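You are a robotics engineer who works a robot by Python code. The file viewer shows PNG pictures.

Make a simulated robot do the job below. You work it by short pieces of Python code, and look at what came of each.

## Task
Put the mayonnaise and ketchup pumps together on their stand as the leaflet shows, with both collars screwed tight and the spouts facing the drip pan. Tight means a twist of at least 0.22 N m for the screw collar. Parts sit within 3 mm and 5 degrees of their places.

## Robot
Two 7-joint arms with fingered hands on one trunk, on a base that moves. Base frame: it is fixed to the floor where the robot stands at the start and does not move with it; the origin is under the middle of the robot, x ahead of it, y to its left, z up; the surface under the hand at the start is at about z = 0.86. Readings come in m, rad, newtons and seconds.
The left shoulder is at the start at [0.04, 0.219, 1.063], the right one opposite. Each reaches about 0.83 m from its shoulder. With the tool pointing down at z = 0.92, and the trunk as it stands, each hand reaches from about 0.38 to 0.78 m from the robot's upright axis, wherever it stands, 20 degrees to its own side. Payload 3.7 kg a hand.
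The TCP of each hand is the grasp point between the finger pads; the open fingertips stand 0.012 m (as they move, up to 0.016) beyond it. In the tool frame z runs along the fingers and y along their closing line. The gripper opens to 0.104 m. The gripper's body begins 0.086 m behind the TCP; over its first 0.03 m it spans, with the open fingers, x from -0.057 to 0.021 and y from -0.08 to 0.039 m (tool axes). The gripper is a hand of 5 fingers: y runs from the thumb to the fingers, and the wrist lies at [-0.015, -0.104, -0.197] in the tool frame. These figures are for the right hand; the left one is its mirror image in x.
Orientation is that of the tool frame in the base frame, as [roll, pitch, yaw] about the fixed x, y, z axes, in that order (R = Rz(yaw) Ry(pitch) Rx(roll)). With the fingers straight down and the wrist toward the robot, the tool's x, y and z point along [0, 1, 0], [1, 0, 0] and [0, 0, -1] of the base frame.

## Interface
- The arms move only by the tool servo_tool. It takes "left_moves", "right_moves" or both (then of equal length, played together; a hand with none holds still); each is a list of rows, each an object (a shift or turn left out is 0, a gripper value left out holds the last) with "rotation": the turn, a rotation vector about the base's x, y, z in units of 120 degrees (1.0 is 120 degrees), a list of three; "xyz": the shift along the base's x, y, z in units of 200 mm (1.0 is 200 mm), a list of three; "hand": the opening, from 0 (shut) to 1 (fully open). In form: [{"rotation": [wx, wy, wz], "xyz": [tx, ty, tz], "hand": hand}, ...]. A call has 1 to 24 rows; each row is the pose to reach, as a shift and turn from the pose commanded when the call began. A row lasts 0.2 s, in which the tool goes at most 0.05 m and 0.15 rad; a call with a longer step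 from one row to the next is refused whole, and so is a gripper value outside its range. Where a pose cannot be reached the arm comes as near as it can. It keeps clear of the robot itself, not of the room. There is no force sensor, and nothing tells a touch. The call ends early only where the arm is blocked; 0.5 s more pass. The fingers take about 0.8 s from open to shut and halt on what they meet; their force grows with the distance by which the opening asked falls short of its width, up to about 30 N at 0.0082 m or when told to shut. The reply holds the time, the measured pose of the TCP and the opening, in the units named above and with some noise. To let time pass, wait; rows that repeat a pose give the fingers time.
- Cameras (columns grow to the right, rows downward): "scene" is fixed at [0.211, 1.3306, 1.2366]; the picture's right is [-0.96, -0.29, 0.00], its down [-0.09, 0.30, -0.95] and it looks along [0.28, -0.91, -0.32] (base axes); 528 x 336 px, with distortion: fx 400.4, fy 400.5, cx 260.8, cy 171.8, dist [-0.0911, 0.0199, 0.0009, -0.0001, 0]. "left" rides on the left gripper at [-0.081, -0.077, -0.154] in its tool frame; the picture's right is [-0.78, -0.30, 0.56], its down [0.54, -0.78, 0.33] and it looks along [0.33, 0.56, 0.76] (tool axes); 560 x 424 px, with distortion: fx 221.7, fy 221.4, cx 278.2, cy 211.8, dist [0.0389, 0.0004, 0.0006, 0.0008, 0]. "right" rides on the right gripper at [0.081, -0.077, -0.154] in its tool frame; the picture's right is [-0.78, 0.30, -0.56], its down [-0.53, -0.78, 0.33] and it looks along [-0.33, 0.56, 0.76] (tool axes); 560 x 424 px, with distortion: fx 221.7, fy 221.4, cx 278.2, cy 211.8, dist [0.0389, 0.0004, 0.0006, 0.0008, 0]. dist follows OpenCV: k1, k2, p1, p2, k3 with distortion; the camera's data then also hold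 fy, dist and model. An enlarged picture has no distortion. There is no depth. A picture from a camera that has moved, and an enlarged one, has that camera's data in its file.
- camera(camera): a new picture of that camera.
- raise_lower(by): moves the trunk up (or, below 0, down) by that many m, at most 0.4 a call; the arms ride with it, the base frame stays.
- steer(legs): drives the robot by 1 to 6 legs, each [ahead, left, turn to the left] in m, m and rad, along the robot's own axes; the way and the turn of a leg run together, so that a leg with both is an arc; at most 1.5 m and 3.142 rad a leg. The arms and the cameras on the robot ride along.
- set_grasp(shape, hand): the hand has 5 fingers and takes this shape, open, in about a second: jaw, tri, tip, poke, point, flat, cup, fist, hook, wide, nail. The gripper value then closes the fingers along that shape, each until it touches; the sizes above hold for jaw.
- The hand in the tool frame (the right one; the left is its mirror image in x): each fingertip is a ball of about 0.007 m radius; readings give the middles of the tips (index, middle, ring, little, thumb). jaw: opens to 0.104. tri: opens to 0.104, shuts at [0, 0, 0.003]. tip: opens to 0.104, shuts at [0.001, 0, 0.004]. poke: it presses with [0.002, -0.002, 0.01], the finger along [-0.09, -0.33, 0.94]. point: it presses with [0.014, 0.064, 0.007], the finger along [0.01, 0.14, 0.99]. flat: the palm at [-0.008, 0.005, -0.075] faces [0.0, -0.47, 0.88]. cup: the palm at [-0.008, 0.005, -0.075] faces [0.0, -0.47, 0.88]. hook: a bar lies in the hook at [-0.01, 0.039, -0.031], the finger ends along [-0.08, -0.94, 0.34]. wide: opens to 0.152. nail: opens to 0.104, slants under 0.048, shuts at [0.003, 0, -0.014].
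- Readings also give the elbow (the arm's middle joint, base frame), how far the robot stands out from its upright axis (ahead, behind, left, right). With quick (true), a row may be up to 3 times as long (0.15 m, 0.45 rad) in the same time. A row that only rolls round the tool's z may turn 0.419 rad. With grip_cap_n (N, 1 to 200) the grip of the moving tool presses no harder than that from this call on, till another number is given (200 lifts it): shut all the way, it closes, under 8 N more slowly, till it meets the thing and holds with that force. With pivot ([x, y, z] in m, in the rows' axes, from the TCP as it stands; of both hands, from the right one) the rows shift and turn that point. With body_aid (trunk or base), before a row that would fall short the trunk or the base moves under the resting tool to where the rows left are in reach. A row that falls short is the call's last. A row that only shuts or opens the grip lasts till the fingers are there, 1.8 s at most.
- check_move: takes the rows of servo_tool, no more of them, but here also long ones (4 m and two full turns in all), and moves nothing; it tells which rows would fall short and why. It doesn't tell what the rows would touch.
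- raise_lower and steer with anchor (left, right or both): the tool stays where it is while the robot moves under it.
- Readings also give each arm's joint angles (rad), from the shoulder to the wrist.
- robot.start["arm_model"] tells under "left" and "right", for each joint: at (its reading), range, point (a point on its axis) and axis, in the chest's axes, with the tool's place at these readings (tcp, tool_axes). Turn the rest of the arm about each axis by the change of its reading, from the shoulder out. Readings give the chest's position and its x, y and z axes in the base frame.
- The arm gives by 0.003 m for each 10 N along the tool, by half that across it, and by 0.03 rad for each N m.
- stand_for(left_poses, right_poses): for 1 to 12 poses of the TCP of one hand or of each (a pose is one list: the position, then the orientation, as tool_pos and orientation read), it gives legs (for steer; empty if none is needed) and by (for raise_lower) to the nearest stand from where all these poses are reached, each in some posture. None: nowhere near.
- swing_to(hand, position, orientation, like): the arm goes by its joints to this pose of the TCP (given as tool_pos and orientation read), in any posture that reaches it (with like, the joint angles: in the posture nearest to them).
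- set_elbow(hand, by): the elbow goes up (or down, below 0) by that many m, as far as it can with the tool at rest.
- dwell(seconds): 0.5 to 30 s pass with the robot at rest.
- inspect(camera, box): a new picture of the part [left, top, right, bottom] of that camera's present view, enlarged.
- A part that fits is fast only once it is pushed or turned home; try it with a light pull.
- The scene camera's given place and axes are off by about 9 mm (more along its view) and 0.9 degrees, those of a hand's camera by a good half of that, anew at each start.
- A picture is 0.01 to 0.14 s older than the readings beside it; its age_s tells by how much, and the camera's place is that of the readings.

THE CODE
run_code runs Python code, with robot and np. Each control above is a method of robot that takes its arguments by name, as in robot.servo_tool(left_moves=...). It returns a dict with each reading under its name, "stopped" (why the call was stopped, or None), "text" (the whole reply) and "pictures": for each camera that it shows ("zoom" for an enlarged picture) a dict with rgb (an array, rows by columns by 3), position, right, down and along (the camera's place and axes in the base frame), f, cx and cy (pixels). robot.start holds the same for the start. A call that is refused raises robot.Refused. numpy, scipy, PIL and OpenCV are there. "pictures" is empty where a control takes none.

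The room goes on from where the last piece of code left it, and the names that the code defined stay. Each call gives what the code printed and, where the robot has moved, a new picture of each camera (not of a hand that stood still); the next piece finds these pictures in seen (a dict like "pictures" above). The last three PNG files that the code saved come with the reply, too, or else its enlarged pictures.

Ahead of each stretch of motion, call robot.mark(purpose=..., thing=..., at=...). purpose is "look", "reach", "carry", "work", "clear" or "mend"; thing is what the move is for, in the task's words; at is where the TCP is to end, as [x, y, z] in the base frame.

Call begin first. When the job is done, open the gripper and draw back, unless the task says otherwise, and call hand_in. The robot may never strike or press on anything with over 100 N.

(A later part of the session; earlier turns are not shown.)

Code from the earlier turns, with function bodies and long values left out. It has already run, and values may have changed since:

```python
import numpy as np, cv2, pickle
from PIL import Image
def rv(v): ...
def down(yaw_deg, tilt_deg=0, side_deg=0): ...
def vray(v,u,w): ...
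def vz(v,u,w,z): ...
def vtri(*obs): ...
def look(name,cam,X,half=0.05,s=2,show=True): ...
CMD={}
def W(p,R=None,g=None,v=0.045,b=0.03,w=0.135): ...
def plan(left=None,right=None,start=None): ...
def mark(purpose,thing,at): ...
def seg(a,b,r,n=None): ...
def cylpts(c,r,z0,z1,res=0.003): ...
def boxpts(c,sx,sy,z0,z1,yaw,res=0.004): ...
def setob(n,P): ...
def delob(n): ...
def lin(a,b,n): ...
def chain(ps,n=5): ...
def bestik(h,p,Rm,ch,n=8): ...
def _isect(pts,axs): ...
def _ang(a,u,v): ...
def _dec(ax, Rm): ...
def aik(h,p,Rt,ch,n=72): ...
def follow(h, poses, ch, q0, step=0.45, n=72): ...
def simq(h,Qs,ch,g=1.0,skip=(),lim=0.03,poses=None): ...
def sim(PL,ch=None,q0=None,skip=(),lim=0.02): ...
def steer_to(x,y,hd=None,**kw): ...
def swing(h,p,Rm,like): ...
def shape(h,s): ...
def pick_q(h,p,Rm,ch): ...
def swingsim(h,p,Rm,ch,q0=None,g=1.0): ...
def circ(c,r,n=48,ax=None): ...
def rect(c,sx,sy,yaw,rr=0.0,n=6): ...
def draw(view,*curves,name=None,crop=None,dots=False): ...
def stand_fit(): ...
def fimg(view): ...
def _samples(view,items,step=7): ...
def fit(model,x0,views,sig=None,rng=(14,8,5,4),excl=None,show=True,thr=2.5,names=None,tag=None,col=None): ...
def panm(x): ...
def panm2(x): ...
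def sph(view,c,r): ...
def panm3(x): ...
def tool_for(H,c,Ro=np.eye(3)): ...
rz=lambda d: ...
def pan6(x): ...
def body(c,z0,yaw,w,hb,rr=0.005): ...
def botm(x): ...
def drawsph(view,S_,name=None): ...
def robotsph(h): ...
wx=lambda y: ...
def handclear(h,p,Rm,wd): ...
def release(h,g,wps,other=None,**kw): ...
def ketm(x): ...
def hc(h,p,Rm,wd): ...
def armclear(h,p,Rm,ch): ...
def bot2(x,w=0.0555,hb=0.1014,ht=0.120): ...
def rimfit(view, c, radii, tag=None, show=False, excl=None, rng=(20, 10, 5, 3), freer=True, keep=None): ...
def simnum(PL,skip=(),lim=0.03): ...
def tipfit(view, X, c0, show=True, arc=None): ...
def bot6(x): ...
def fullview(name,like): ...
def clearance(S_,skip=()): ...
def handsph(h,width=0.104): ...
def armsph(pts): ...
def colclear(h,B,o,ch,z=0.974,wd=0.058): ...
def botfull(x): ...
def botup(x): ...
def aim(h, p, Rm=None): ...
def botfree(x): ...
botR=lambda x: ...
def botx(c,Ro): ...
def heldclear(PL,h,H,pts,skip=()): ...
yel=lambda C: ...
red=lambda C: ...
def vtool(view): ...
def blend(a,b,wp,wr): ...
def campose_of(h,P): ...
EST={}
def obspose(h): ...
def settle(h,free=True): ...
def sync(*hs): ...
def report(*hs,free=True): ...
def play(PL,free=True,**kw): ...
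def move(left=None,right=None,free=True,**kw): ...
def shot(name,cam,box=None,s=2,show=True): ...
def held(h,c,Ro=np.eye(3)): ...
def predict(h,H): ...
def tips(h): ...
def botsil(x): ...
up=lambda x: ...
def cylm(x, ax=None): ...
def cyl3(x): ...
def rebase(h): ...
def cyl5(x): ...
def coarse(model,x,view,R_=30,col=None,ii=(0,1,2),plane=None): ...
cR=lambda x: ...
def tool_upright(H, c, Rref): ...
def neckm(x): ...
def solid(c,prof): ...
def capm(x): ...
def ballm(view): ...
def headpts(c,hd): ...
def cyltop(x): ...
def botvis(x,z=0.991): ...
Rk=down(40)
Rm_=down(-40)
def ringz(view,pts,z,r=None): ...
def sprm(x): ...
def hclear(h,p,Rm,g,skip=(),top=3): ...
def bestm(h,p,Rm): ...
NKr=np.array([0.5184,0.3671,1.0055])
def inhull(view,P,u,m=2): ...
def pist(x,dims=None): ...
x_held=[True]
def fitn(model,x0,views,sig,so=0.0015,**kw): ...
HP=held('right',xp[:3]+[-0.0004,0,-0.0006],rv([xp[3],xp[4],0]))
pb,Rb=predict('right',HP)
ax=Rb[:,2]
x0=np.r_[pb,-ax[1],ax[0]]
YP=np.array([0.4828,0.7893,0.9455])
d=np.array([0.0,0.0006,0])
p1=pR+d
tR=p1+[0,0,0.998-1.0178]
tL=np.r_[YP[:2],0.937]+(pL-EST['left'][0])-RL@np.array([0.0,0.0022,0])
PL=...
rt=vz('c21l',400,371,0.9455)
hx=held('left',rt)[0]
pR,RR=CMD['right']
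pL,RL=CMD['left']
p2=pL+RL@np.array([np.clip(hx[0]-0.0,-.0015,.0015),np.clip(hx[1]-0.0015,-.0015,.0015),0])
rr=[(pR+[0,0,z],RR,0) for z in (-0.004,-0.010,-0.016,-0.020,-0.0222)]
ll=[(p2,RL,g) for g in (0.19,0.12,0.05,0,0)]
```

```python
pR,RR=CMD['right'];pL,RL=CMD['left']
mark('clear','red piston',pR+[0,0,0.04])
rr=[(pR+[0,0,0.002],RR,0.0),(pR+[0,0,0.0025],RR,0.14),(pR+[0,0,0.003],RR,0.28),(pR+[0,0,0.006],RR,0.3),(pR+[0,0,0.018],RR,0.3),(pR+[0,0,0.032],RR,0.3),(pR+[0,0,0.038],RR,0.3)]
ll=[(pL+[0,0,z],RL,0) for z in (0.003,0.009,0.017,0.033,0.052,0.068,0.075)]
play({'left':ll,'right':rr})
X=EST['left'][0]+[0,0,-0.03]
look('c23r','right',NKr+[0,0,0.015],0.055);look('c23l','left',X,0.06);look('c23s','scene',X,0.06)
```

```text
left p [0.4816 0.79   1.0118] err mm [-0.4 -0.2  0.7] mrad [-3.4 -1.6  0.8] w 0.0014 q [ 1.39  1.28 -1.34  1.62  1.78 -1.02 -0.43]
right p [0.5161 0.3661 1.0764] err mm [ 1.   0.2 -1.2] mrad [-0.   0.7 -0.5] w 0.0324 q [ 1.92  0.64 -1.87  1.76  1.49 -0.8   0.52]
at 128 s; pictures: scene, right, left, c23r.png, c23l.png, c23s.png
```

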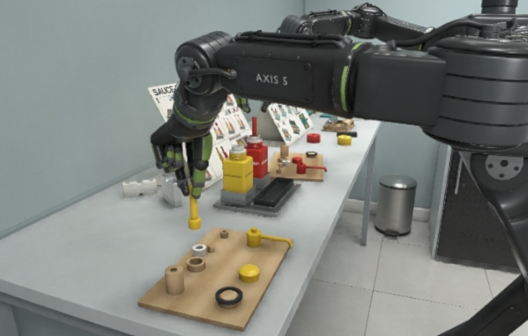

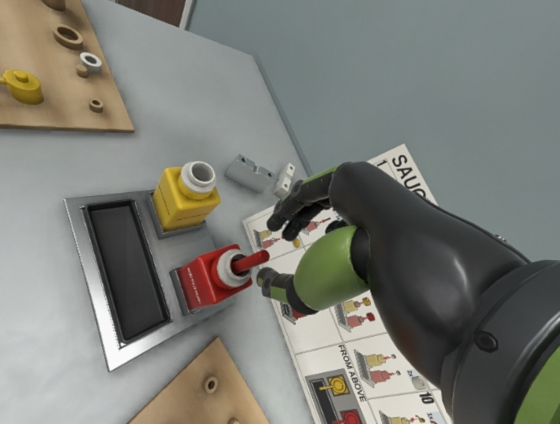

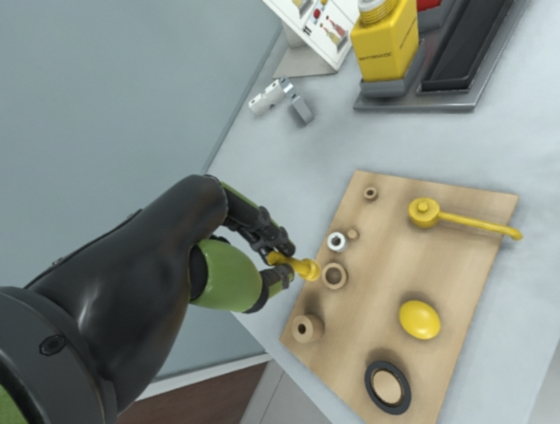

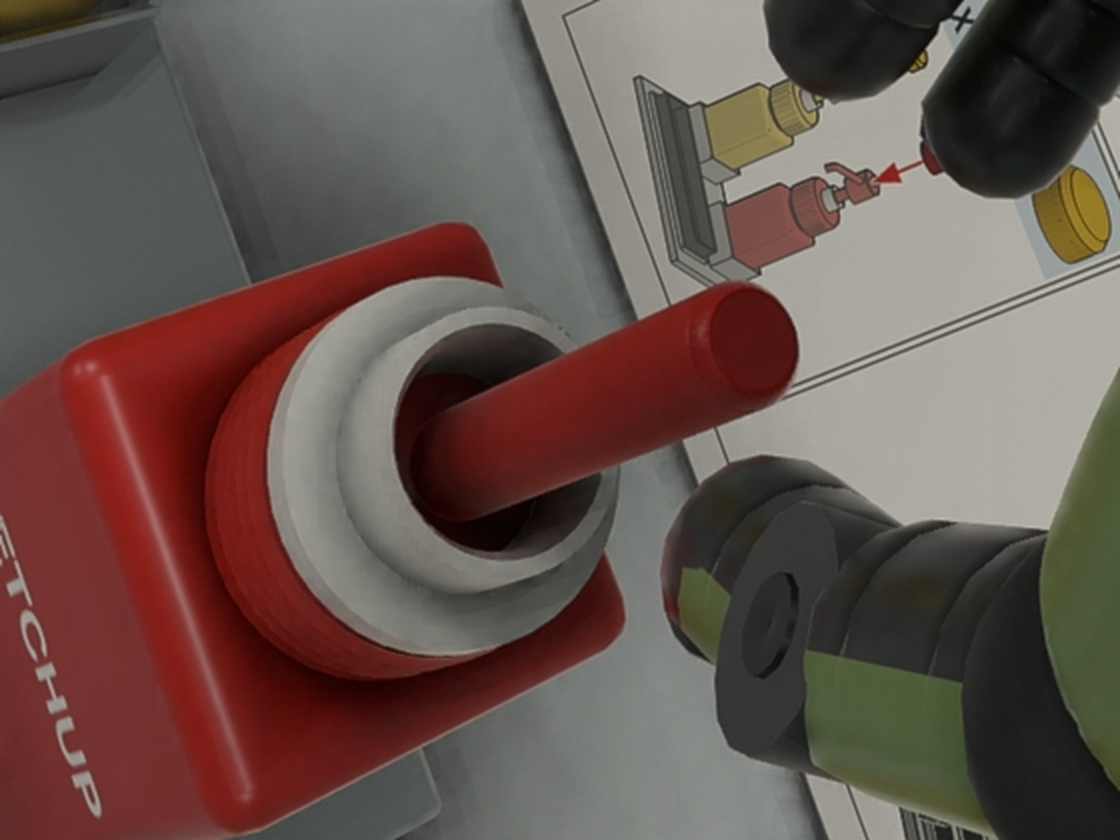

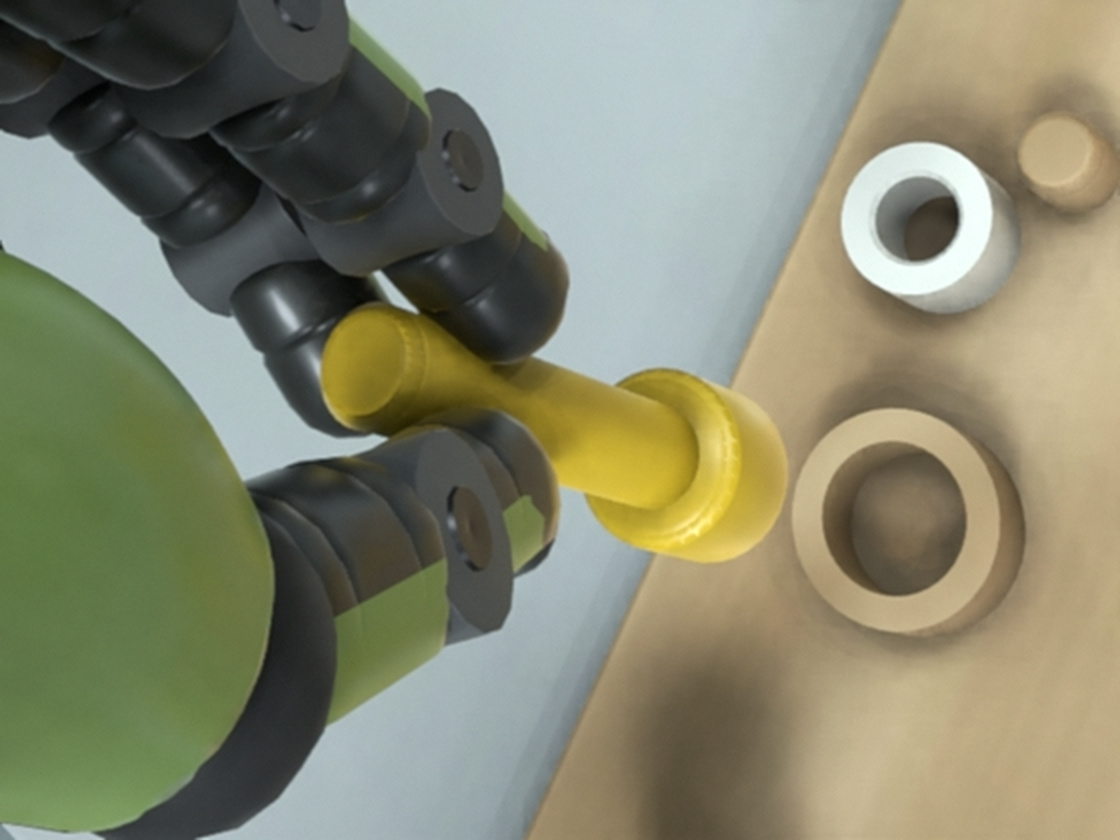

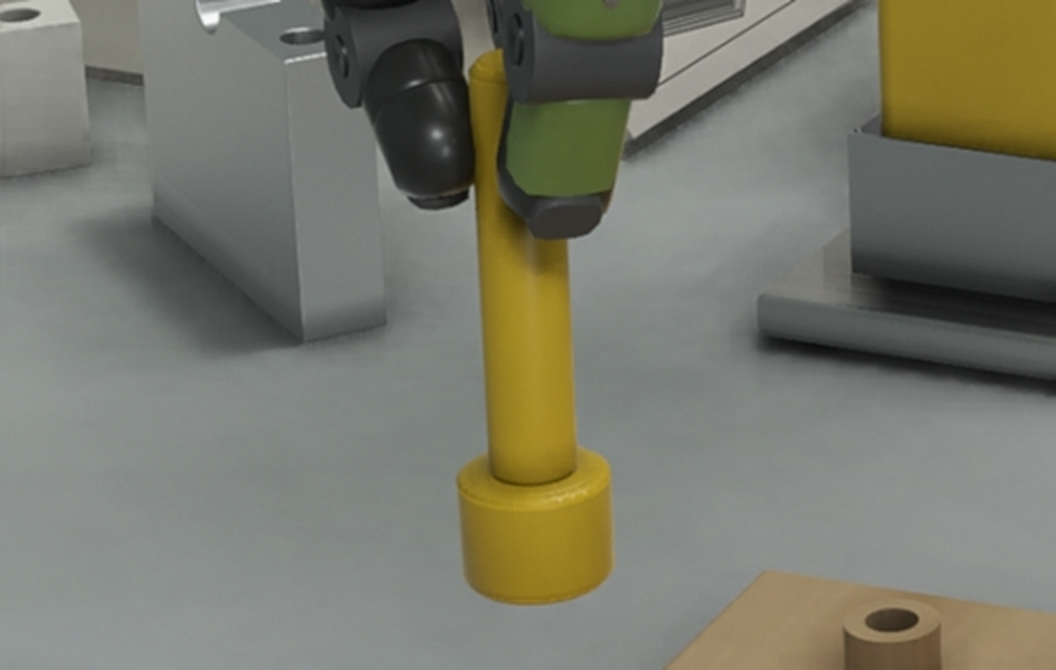

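```python
tips('left')
x0=coarse(pist,[0.4825,0.7895,0.947,0,0.02],'c23l',col=yel)
xy=fitn(pist,x0,['c23l','c23s'],sig=[.003,.003,.001,.05,.05],rng=(20,14,10,6,4),col=yel,tag='ypist')
HPL=held('left',xy[:3],rv([xy[3],xy[4],0]));print(HPL[0])
look('c23s2','scene',NKr+[0,0,0.015],0.05)
print(vtri(('c23r',752,340),('c23s2',530,190)))
```

```text
left tips tool [[-0.0091, 0.0059, 0.004], [0.0086, 0.0073, 0.0039], [-0.0004, -0.0118, 0.0032]]
ypist [ 0.4805  0.791   0.9476  0.008  -0.0068  0.001   0.0019 -0.0004] sd [0.0003 0.0001 0.0005 0.0014 0.0023 0.0005 0.0009 0.0006] n [114, 124] inl 0.71
[ 0.0001 -0.0017  0.0642]
(array([0.5197, 0.3658, 1.0518]), [0.0013305885672961764, 0.0013305885672961937])
at 128 s; pictures: ypist.png, c23s2.png
```

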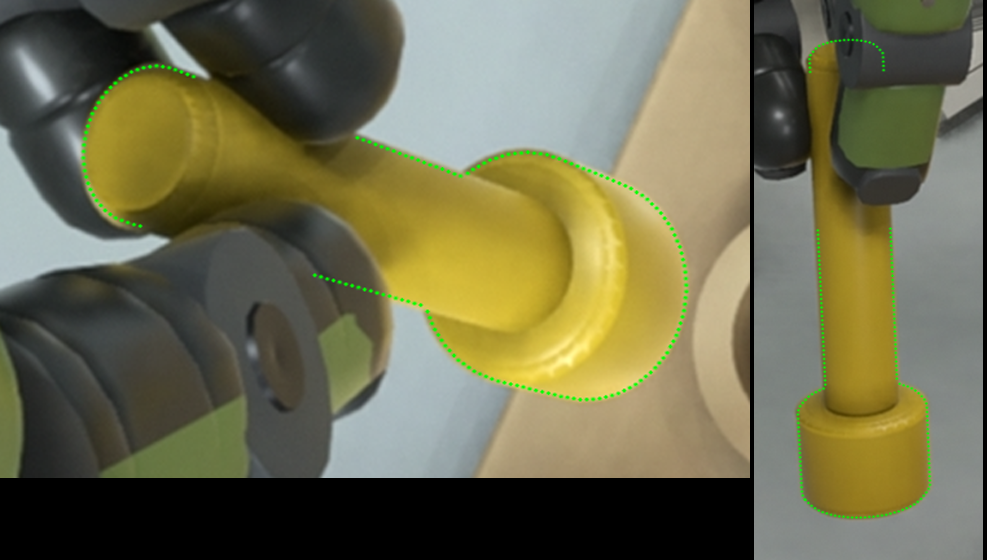

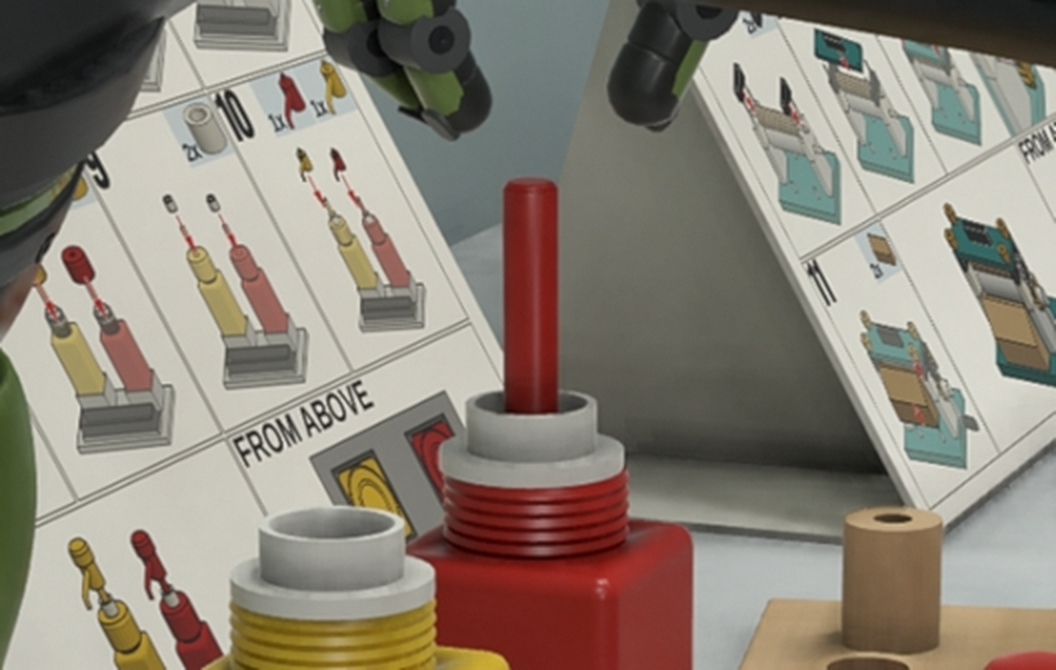

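```python
delob('yrod');setob('krod',cylpts([0.519,0.3668],0.0056,1.0,1.054))
RG=np.array([0.4235,0.0453,0.882])
for hd in range(-20,100,20):
    p=np.r_[RG[:2],0.884];print(hd,bestm('right',p,down(hd)),hclear('right',p,down(hd),0.55,skip=('rgas',)))
pR,RR=CMD['right'];pL,RL=CMD['left']
NMl=np.array([0.5218,0.4803,1.0055])
tL,RtL=tool_upright(HPL,NMl+[0,0,0.012],Rm_)
wl=[W(pL+[0.005,-0.06,0.07],v=0.04,b=0.04),W(tL+[0,0.03,0.015],RtL,b=0.02),W(tL+[0,0,0.008],b=0.008,v=0.03),W(tL,v=0.02)]
wr=[W(pR+[-0.01,-0.06,0.008],g=0.35,b=0.04),W([0.435,0.08,0.98],Rk,g=0.55,b=0.04),W([RG[0],RG[1],0.935],Rk,b=0.015),W([RG[0],RG[1],0.915],v=0.02)]
PL=plan(left=wl,right=wr);sim(PL);heldclear(PL,'left',HPL,[[0,0,0.03,0.006],[0,0,0.045,0.006],[0,0,0.058,0.012]])
```

```text
-20 0.47 [('rhold', 0.0218), ('rcap', 0.058), ('rsp', 0.1096)]
0 0.53 [('rhold', 0.0186), ('rcap', 0.0445), ('rsp', 0.0949)]
20 0.64 [('rhold', 0.0186), ('rcap', 0.0304), ('rsp', 0.0821)]
40 0.79 [('rcap', 0.0201), ('rhold', 0.0267), ('rsp', 0.0729)]
60 0.95 [('rcap', 0.0175), ('rhold', 0.0221), ('rsp', 0.072)]
80 0.79 [('rcap', 0.0174), ('rhold', 0.0227), ('rsp', 0.072)]
left 11 rows margin 0.77 q [ 1.66  0.58 -1.49  1.64  1.42 -1.09  0.41] {}
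right 11 rows margin 0.59 q [ 0.78  1.44 -1.03  1.76  1.75 -0.77 -0.54] {('hand', 'krod'): (0.012, 0)}
  arm-arm 0.328 at 4
left held {}
at 128 s; pictures: none, as the robot has not moved
```

```python
mark('carry','yellow piston to the mayonnaise pump body',[NMl[0],NMl[1],1.043])
play(PL)
look('c24r','right',RG,0.05);look('c24l','left',NMl+[0,0,0.03],0.055);look('c24s','scene',NMl+[0,0,0.03],0.05)
```

```text
left p [0.5233 0.4798 1.0819] err mm [-0.1 -0.   0.6] mrad [0.2 1.1 0.8] w 0.0017 q [ 1.63  0.58 -1.44  1.64  1.4  -1.12  0.4 ]
right p [0.4238 0.0455 0.9144] err mm [ 0.8  0.6 -1.6] mrad [-1.8 -0.3 -1. ] w 0.0556 q [ 1.67  1.44 -2.01  1.76  1.87 -0.65 -0.58]
at 132 s; pictures: scene, right, left, c24r.png, c24l.png, c24s.png
```

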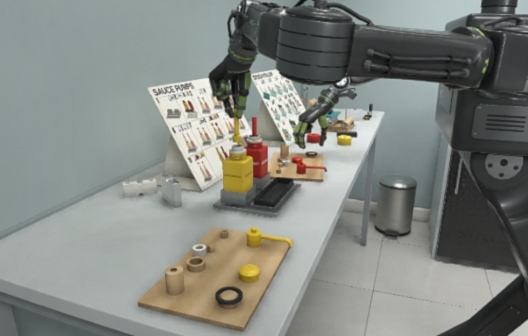

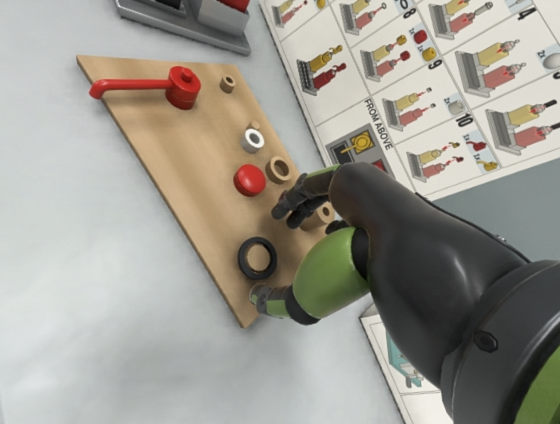

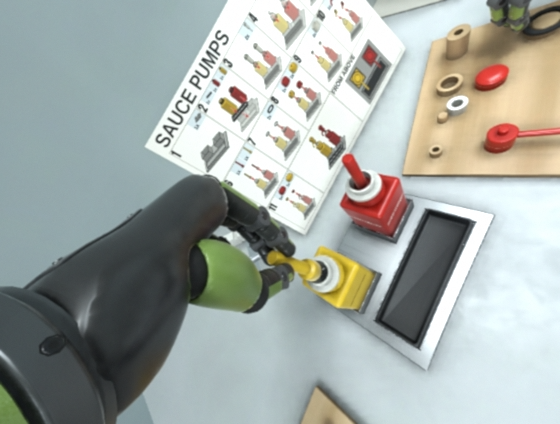

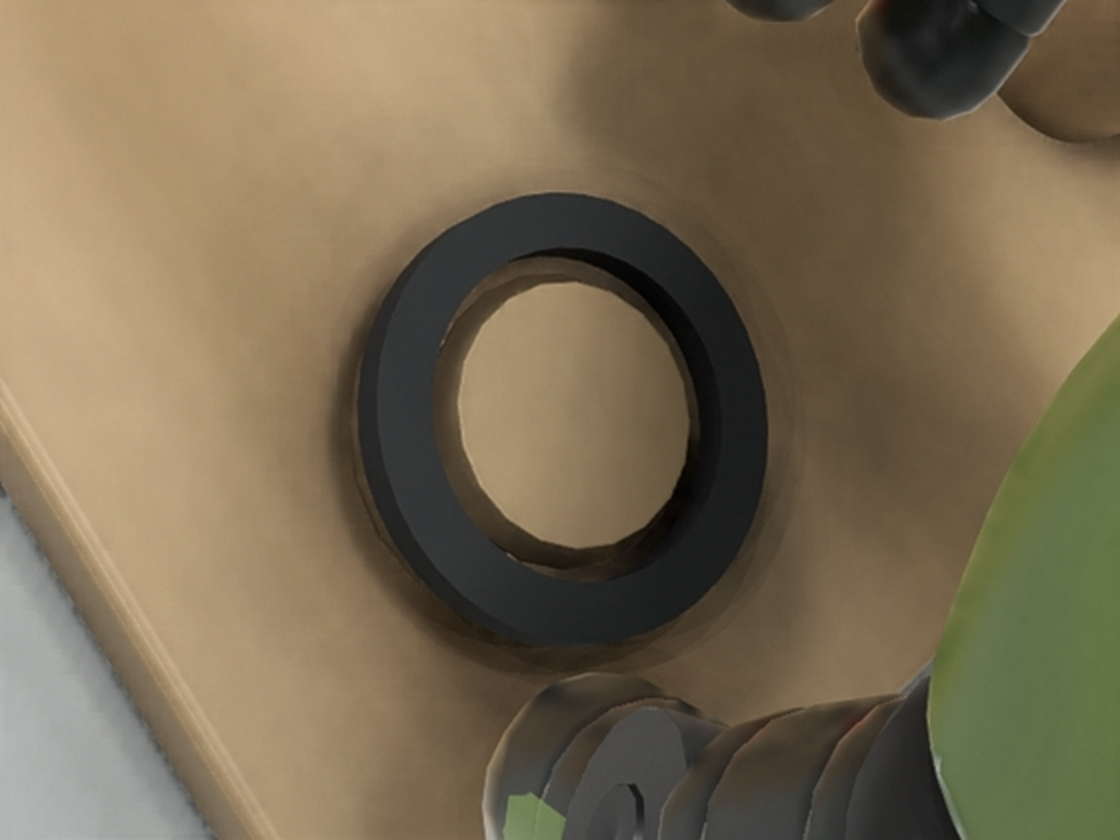

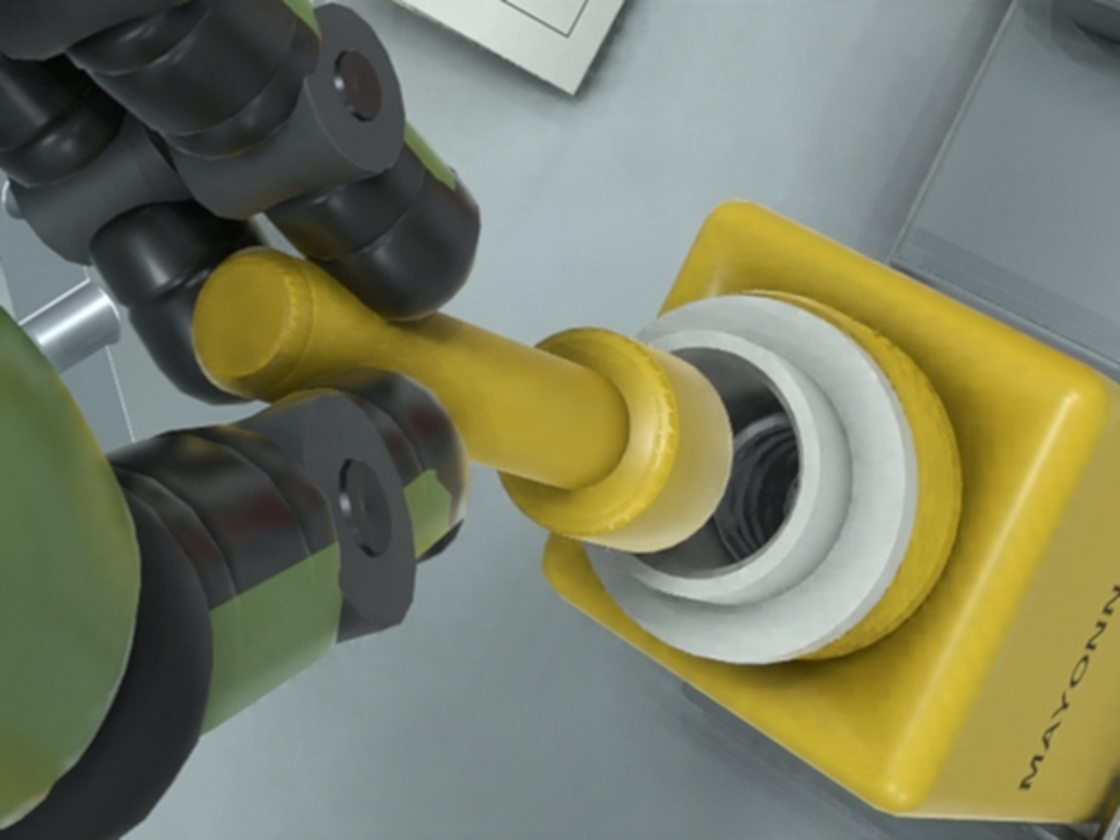

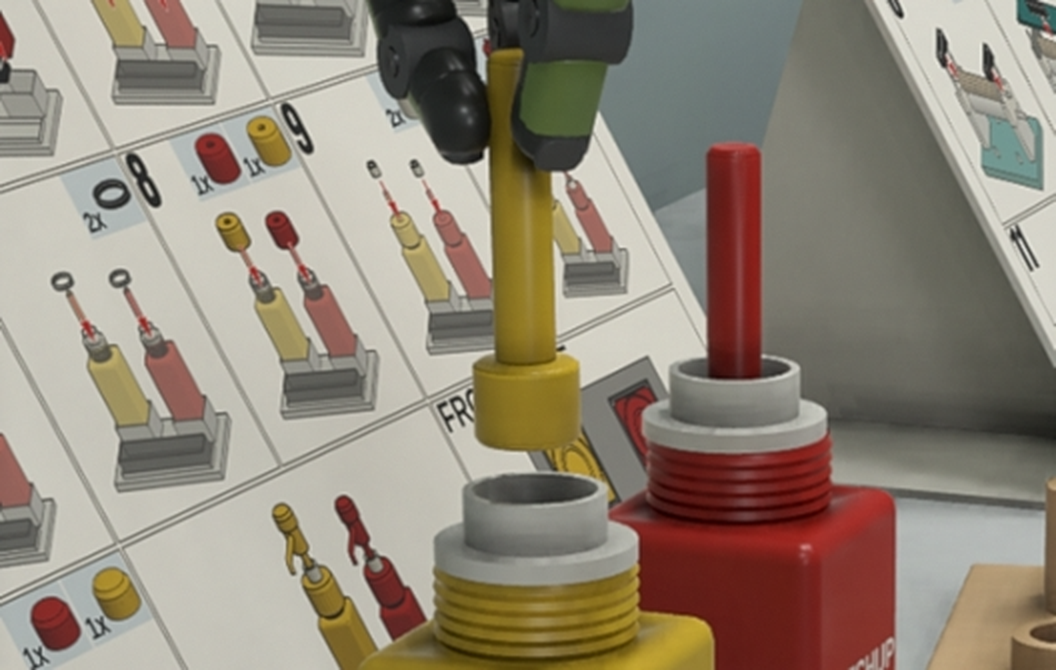

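```python
pb,Rb=predict('left',HPL);ax=Rb[:,2];x0=np.r_[pb,-ax[1],ax[0]];print(x0)
xq=fit(pist,x0,['c24l'],sig=[.002,.002,.0002,.01,.01],rng=(8,5,4),col=yel,tag='pist',show=False)
c,r=ringz('c24l',[(700,347),(750,364),(787,410),(801,465),(788,520),(750,560),(695,577),(650,567)],1.0055)
c2,r2=ringz('c24l',[(730,296),(800,313),(865,370),(897,440),(902,490),(885,565),(835,630),(770,657),(700,655),(640,622)],0.995)
def sx(view,uv,y):
    o,dd=vray(view,*uv);return o+dd*(y-o[1])/dd[1]
print('scene piston',sx('c24s',(527,437),0.4803),sx('c24s',(522,160),0.4803),'rim',sx('c24s',(535,489),0.4803))
GD=dict(ro=0.0205,ri=0.015,h=0.004)
def gask(x):
    ro,ri,h=(x[3],x[4],x[5]) if len(x)==6 else (GD['ro'],GD['ri'],GD['h'])
    Rm=rv([x[3],x[4],0]) if len(x)==5 else np.eye(3);c=np.array(x[:3])
    return [('hull',np.vstack([circ([0,0,0],ro),circ([0,0,-h],ro)])@Rm.T+c)]
look('c24s2','scene',RG,0.04)
xg=fitn(gask,np.r_[coarse(gask,RG,'c24r',plane=0.882),0.0205,0.015,0.004],['c24r','c24s2'],sig=[.003,.003,.001,.001,.0001,.001],rng=(12,8,5,4),tag='gask')
gi,ri=ringz('c24r',[(431,400),(450,320),(505,263),(570,248),(650,280),(705,350),(720,420),(700,510),(650,565),(590,583),(520,565),(460,505)],0.882)
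```

```text
[0.5217 0.4803 1.0177 0.0001 0.0008]
pist [0.5211 0.4803 1.0178 0.0027 0.0112] sd [0.0001 0.0001 0.0002 0.0013 0.0021] n [139] inl 0.63
ring [0.5217 0.4799] r 0.0123 res mm [ 0.08 -0.02 -0.2   0.09  0.19 -0.07 -0.1   0.05]
ring [0.5216 0.4801] r 0.0198 res mm [ 0.37 -0.05 -0.33 -0.16 -0.04  0.17  0.33 -0.   -0.05 -0.24]
scene piston [0.5236 0.4803 1.0153] [0.5235 0.4803 1.0694] rim [0.5221 0.4803 1.0051]
gask [ 0.425   0.0449  0.8829  0.0203  0.015   0.0037 -0.0009 -0.0004 -0.0002] sd [0.0004 0.0001 0.0008 0.0001 0.0001 0.0001 0.0005 0.0015 0.0008] n [195, 49] inl 0.97
ring [0.4254 0.0448] r 0.0151 res mm [-0.07  0.04  0.06  0.04 -0.1   0.07 -0.03 -0.05  0.04  0.06  0.03 -0.08]
at 132 s; pictures: c24s2.png, gask.png
```

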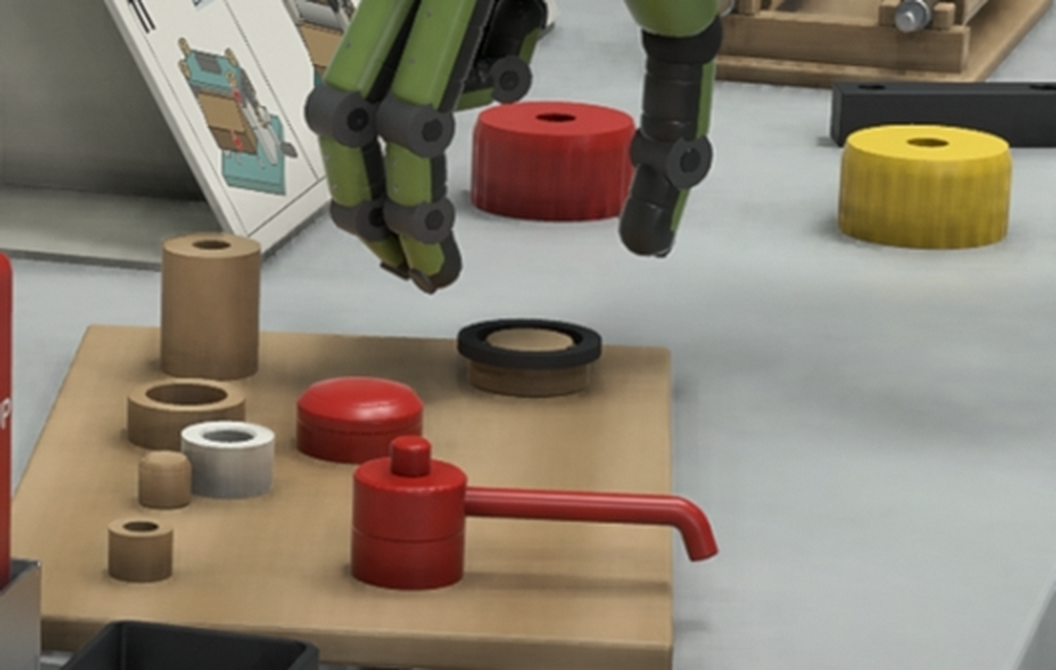

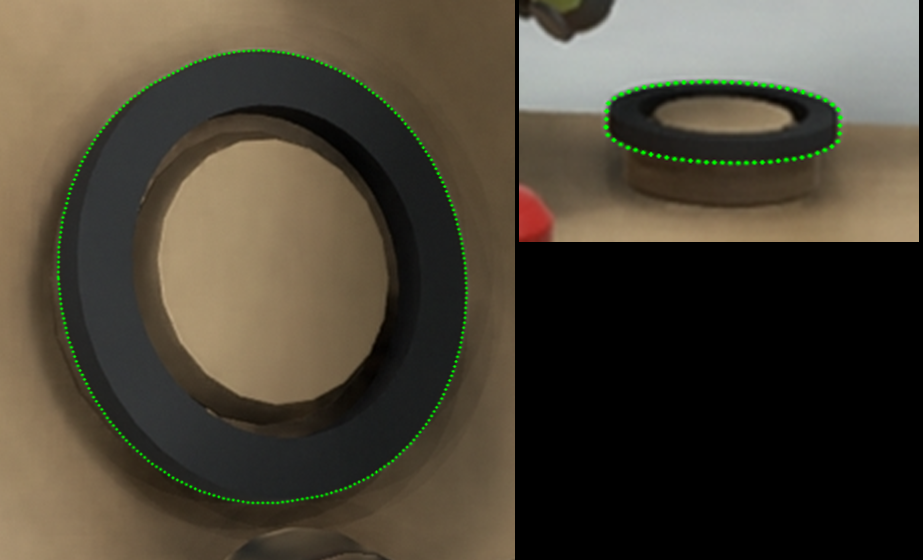

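```python
GD.update(ro=0.0203,ri=0.0151,h=0.0038)
pR,RR=CMD['right'];pL,RL=CMD['left']
RG=np.array([0.425,0.0449,0.8826])
d=np.array([-0.0012,-0.0002,0]);p1=pL+d;tL=p1+[0,0,0.998-1.0170]
tR=np.r_[RG[:2],0.8846]+(pR-EST['right'][0])*[1,1,0.5]-RR@np.array([0.0003,0.001,0])
PL=plan(left=[W(p1+[0,0,-0.006],v=0.006,b=0.002),W(tL,v=0.005)],right=[W(tR+[0,0,0.016],v=0.02,b=0.008),W(tR,v=0.012,g=0.5)]);sim(PL)
mark('carry','yellow piston into the mayonnaise pump body',tL+[0,0,-0.02])
play(PL)
look('c25r','right',RG,0.05);look('c25l','left',NMl+[0,0,0.02],0.055);look('c25s','scene',RG,0.03)
```

```text
left 4 rows margin 0.86 q [ 1.61  0.59 -1.48  1.66  1.38 -1.07  0.42] {}
right 4 rows margin 0.76 q [ 1.24  1.42 -1.62  1.72  1.83 -0.63 -0.6 ] {('hand', 'rgas'): (0.005, 3)}
  arm-arm 0.328 at 3
left p [0.5225 0.48   1.0624] err mm [ 0.9  0.8 -0.8] mrad [-0.2  1.4  0.4] w 0.0017 q [ 1.59  0.59 -1.45  1.65  1.36 -1.09  0.41]
right p [0.4239 0.0434 0.885 ] err mm [-0.6 -1.   0.4] mrad [-1.8 -0.2 -0.5] w 0.0522 q [ 1.6   1.41 -2.02  1.73  1.91 -0.57 -0.64]
at 133 s; pictures: scene, right, left, c25r.png, c25l.png, c25s.png
```

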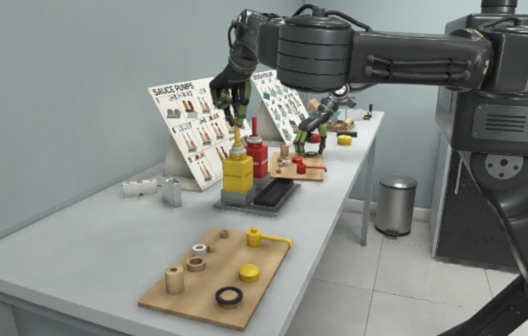

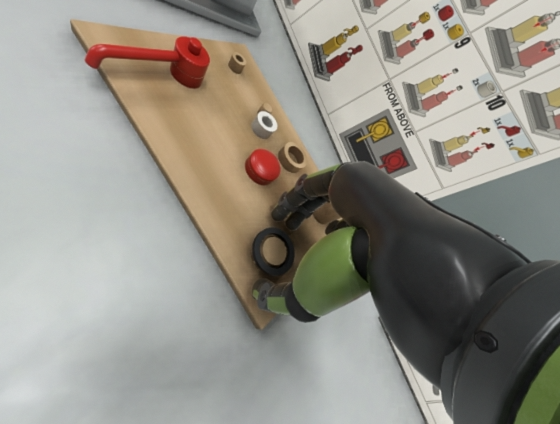

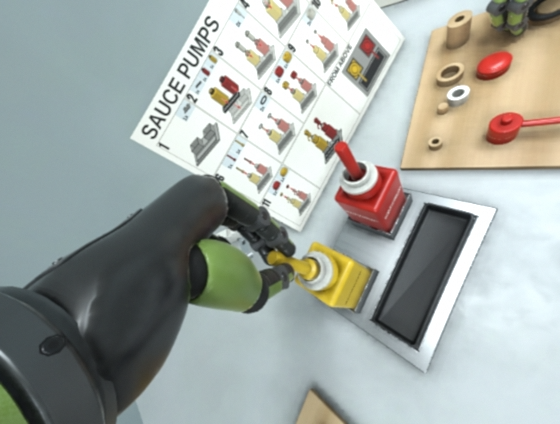

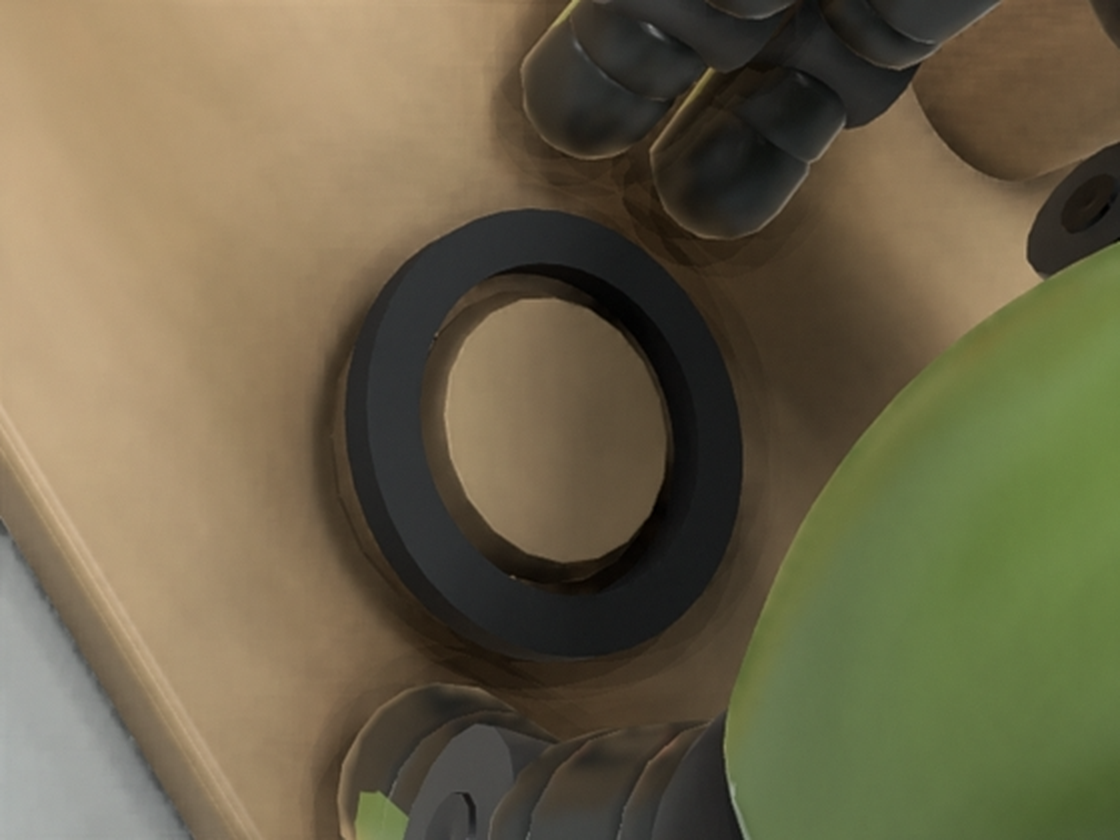

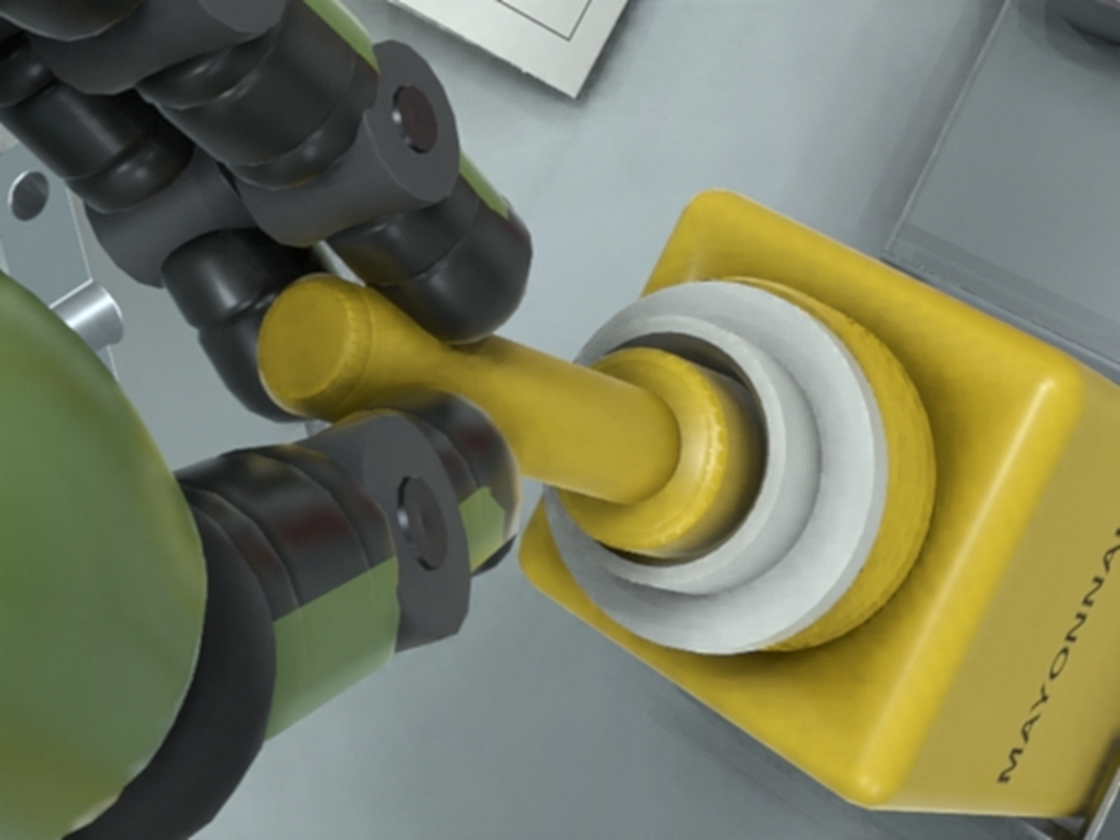

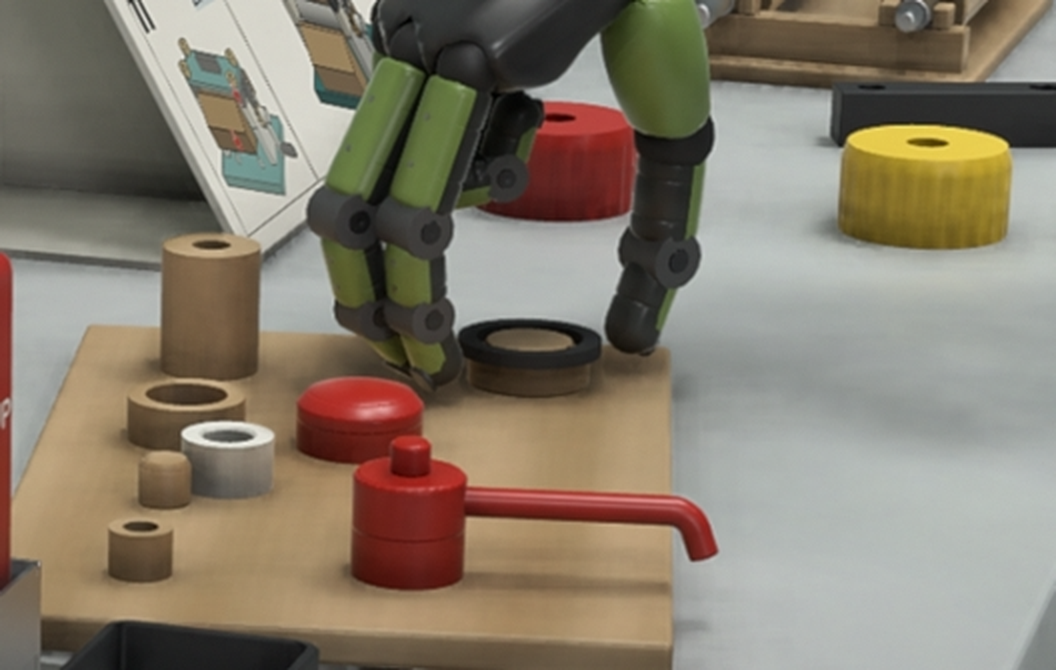

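```python
T=tips('right');print(T[[0,1,4]])
print('thumb',sx('c25s',(630,328),T[4][1]),'index',sx('c25s',(437,362),T[0][1]),'gasket top',sx('c25s',(530,335),0.0449))
xg=fit(gask,np.r_[RG,0.0203,0.015,0.0038],['c25r'],sig=[.003,.003,.003,.00002,.0001,.0002],rng=(12,8,5,4),tag='gask',show=False);print(held('right',xg[:3])[0])
draw('c25s',*[sph('c25s',T[i],0.007) for i in (0,1,4)],circ(RG,0.0203),crop=(380,250,720,430),name='d1')
im=Image.open('d1.png');im.resize((im.width*3,im.height*3),Image.BICUBIC).save('d1.png')
```

```text
right tips tool [[0.0087, 0.0334, 0.0047], [-0.009, 0.0344, 0.0038], [0.0002, -0.0333, 0.0019]]
[[0.4439 0.0716 0.8803]
 [0.4561 0.0586 0.8812]
 [0.3983 0.0222 0.8831]]
thumb [0.3993 0.0222 0.8816] index [0.4448 0.0716 0.8809] gasket top [0.4238 0.0449 0.8835]
gask [0.4252 0.044  0.8822 0.0203 0.015  0.0039] sd [0.0002 0.     0.0002 0.     0.0001 0.0001] n [192] inl 0.98
[-0.0004  0.0013  0.0028]
at 133 s; pictures: d1.png
```

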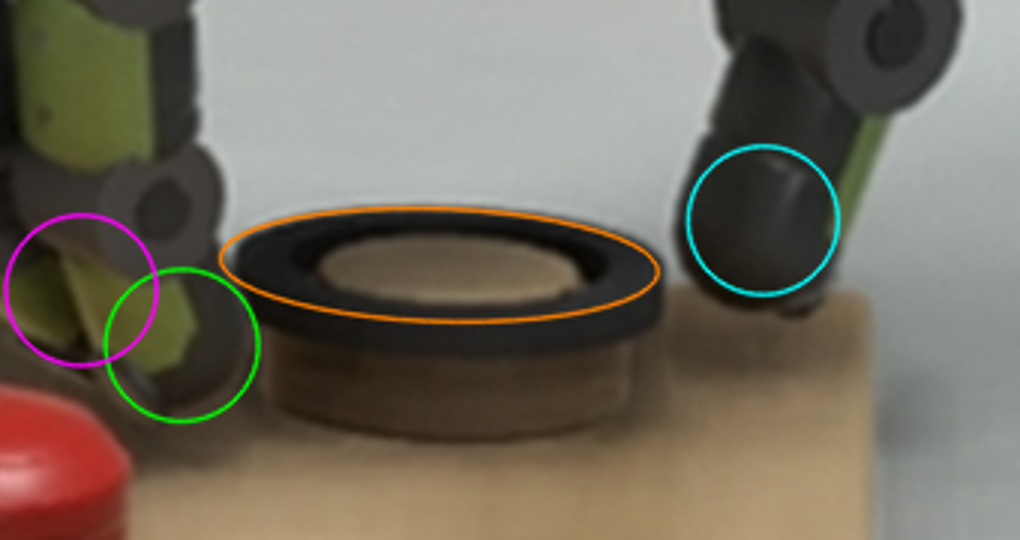

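```python
pR,RR=CMD['right'];pL,RL=CMD['left']
p2=pR+RR@np.array([-0.0004,0.0003,0.0005])
ll=[(pL+[0,0,z],RL,0) for z in (-0.004,-0.010,-0.015,-0.019,-0.021)]
rr=[(p2,RR,g) for g in (0.45,0.4,0.35,0.25,0.2)]
play({'left':ll,'right':rr},grip_cap_n=7,free=False)
look('c26r','right',RG,0.05);look('c26l','left',NMl+[0,0,0.01],0.055);look('c26s','scene',RG,0.03);tips('right')
```

```text
left p [0.5226 0.4802 1.0449] err mm [0.4 0.5 3.2] mrad [-1.4 -3.2  0.3] w 0.0027 q [ 1.57  0.59 -1.48  1.66  1.33 -1.05  0.43]
right p [0.4229 0.0426 0.8844] err mm [-1.8 -1.1 -0. ] mrad [-1.5 -0.1  0.1] w 0.0355 q [ 1.59  1.41 -2.03  1.72  1.91 -0.56 -0.65]
right tips tool [[0.0086, 0.0233, 0.0039], [-0.0087, 0.022, 0.0028], [0.0004, -0.0259, 0.0035]]
at 134 s; pictures: scene, right, left, c26r.png, c26l.png, c26s.png
```

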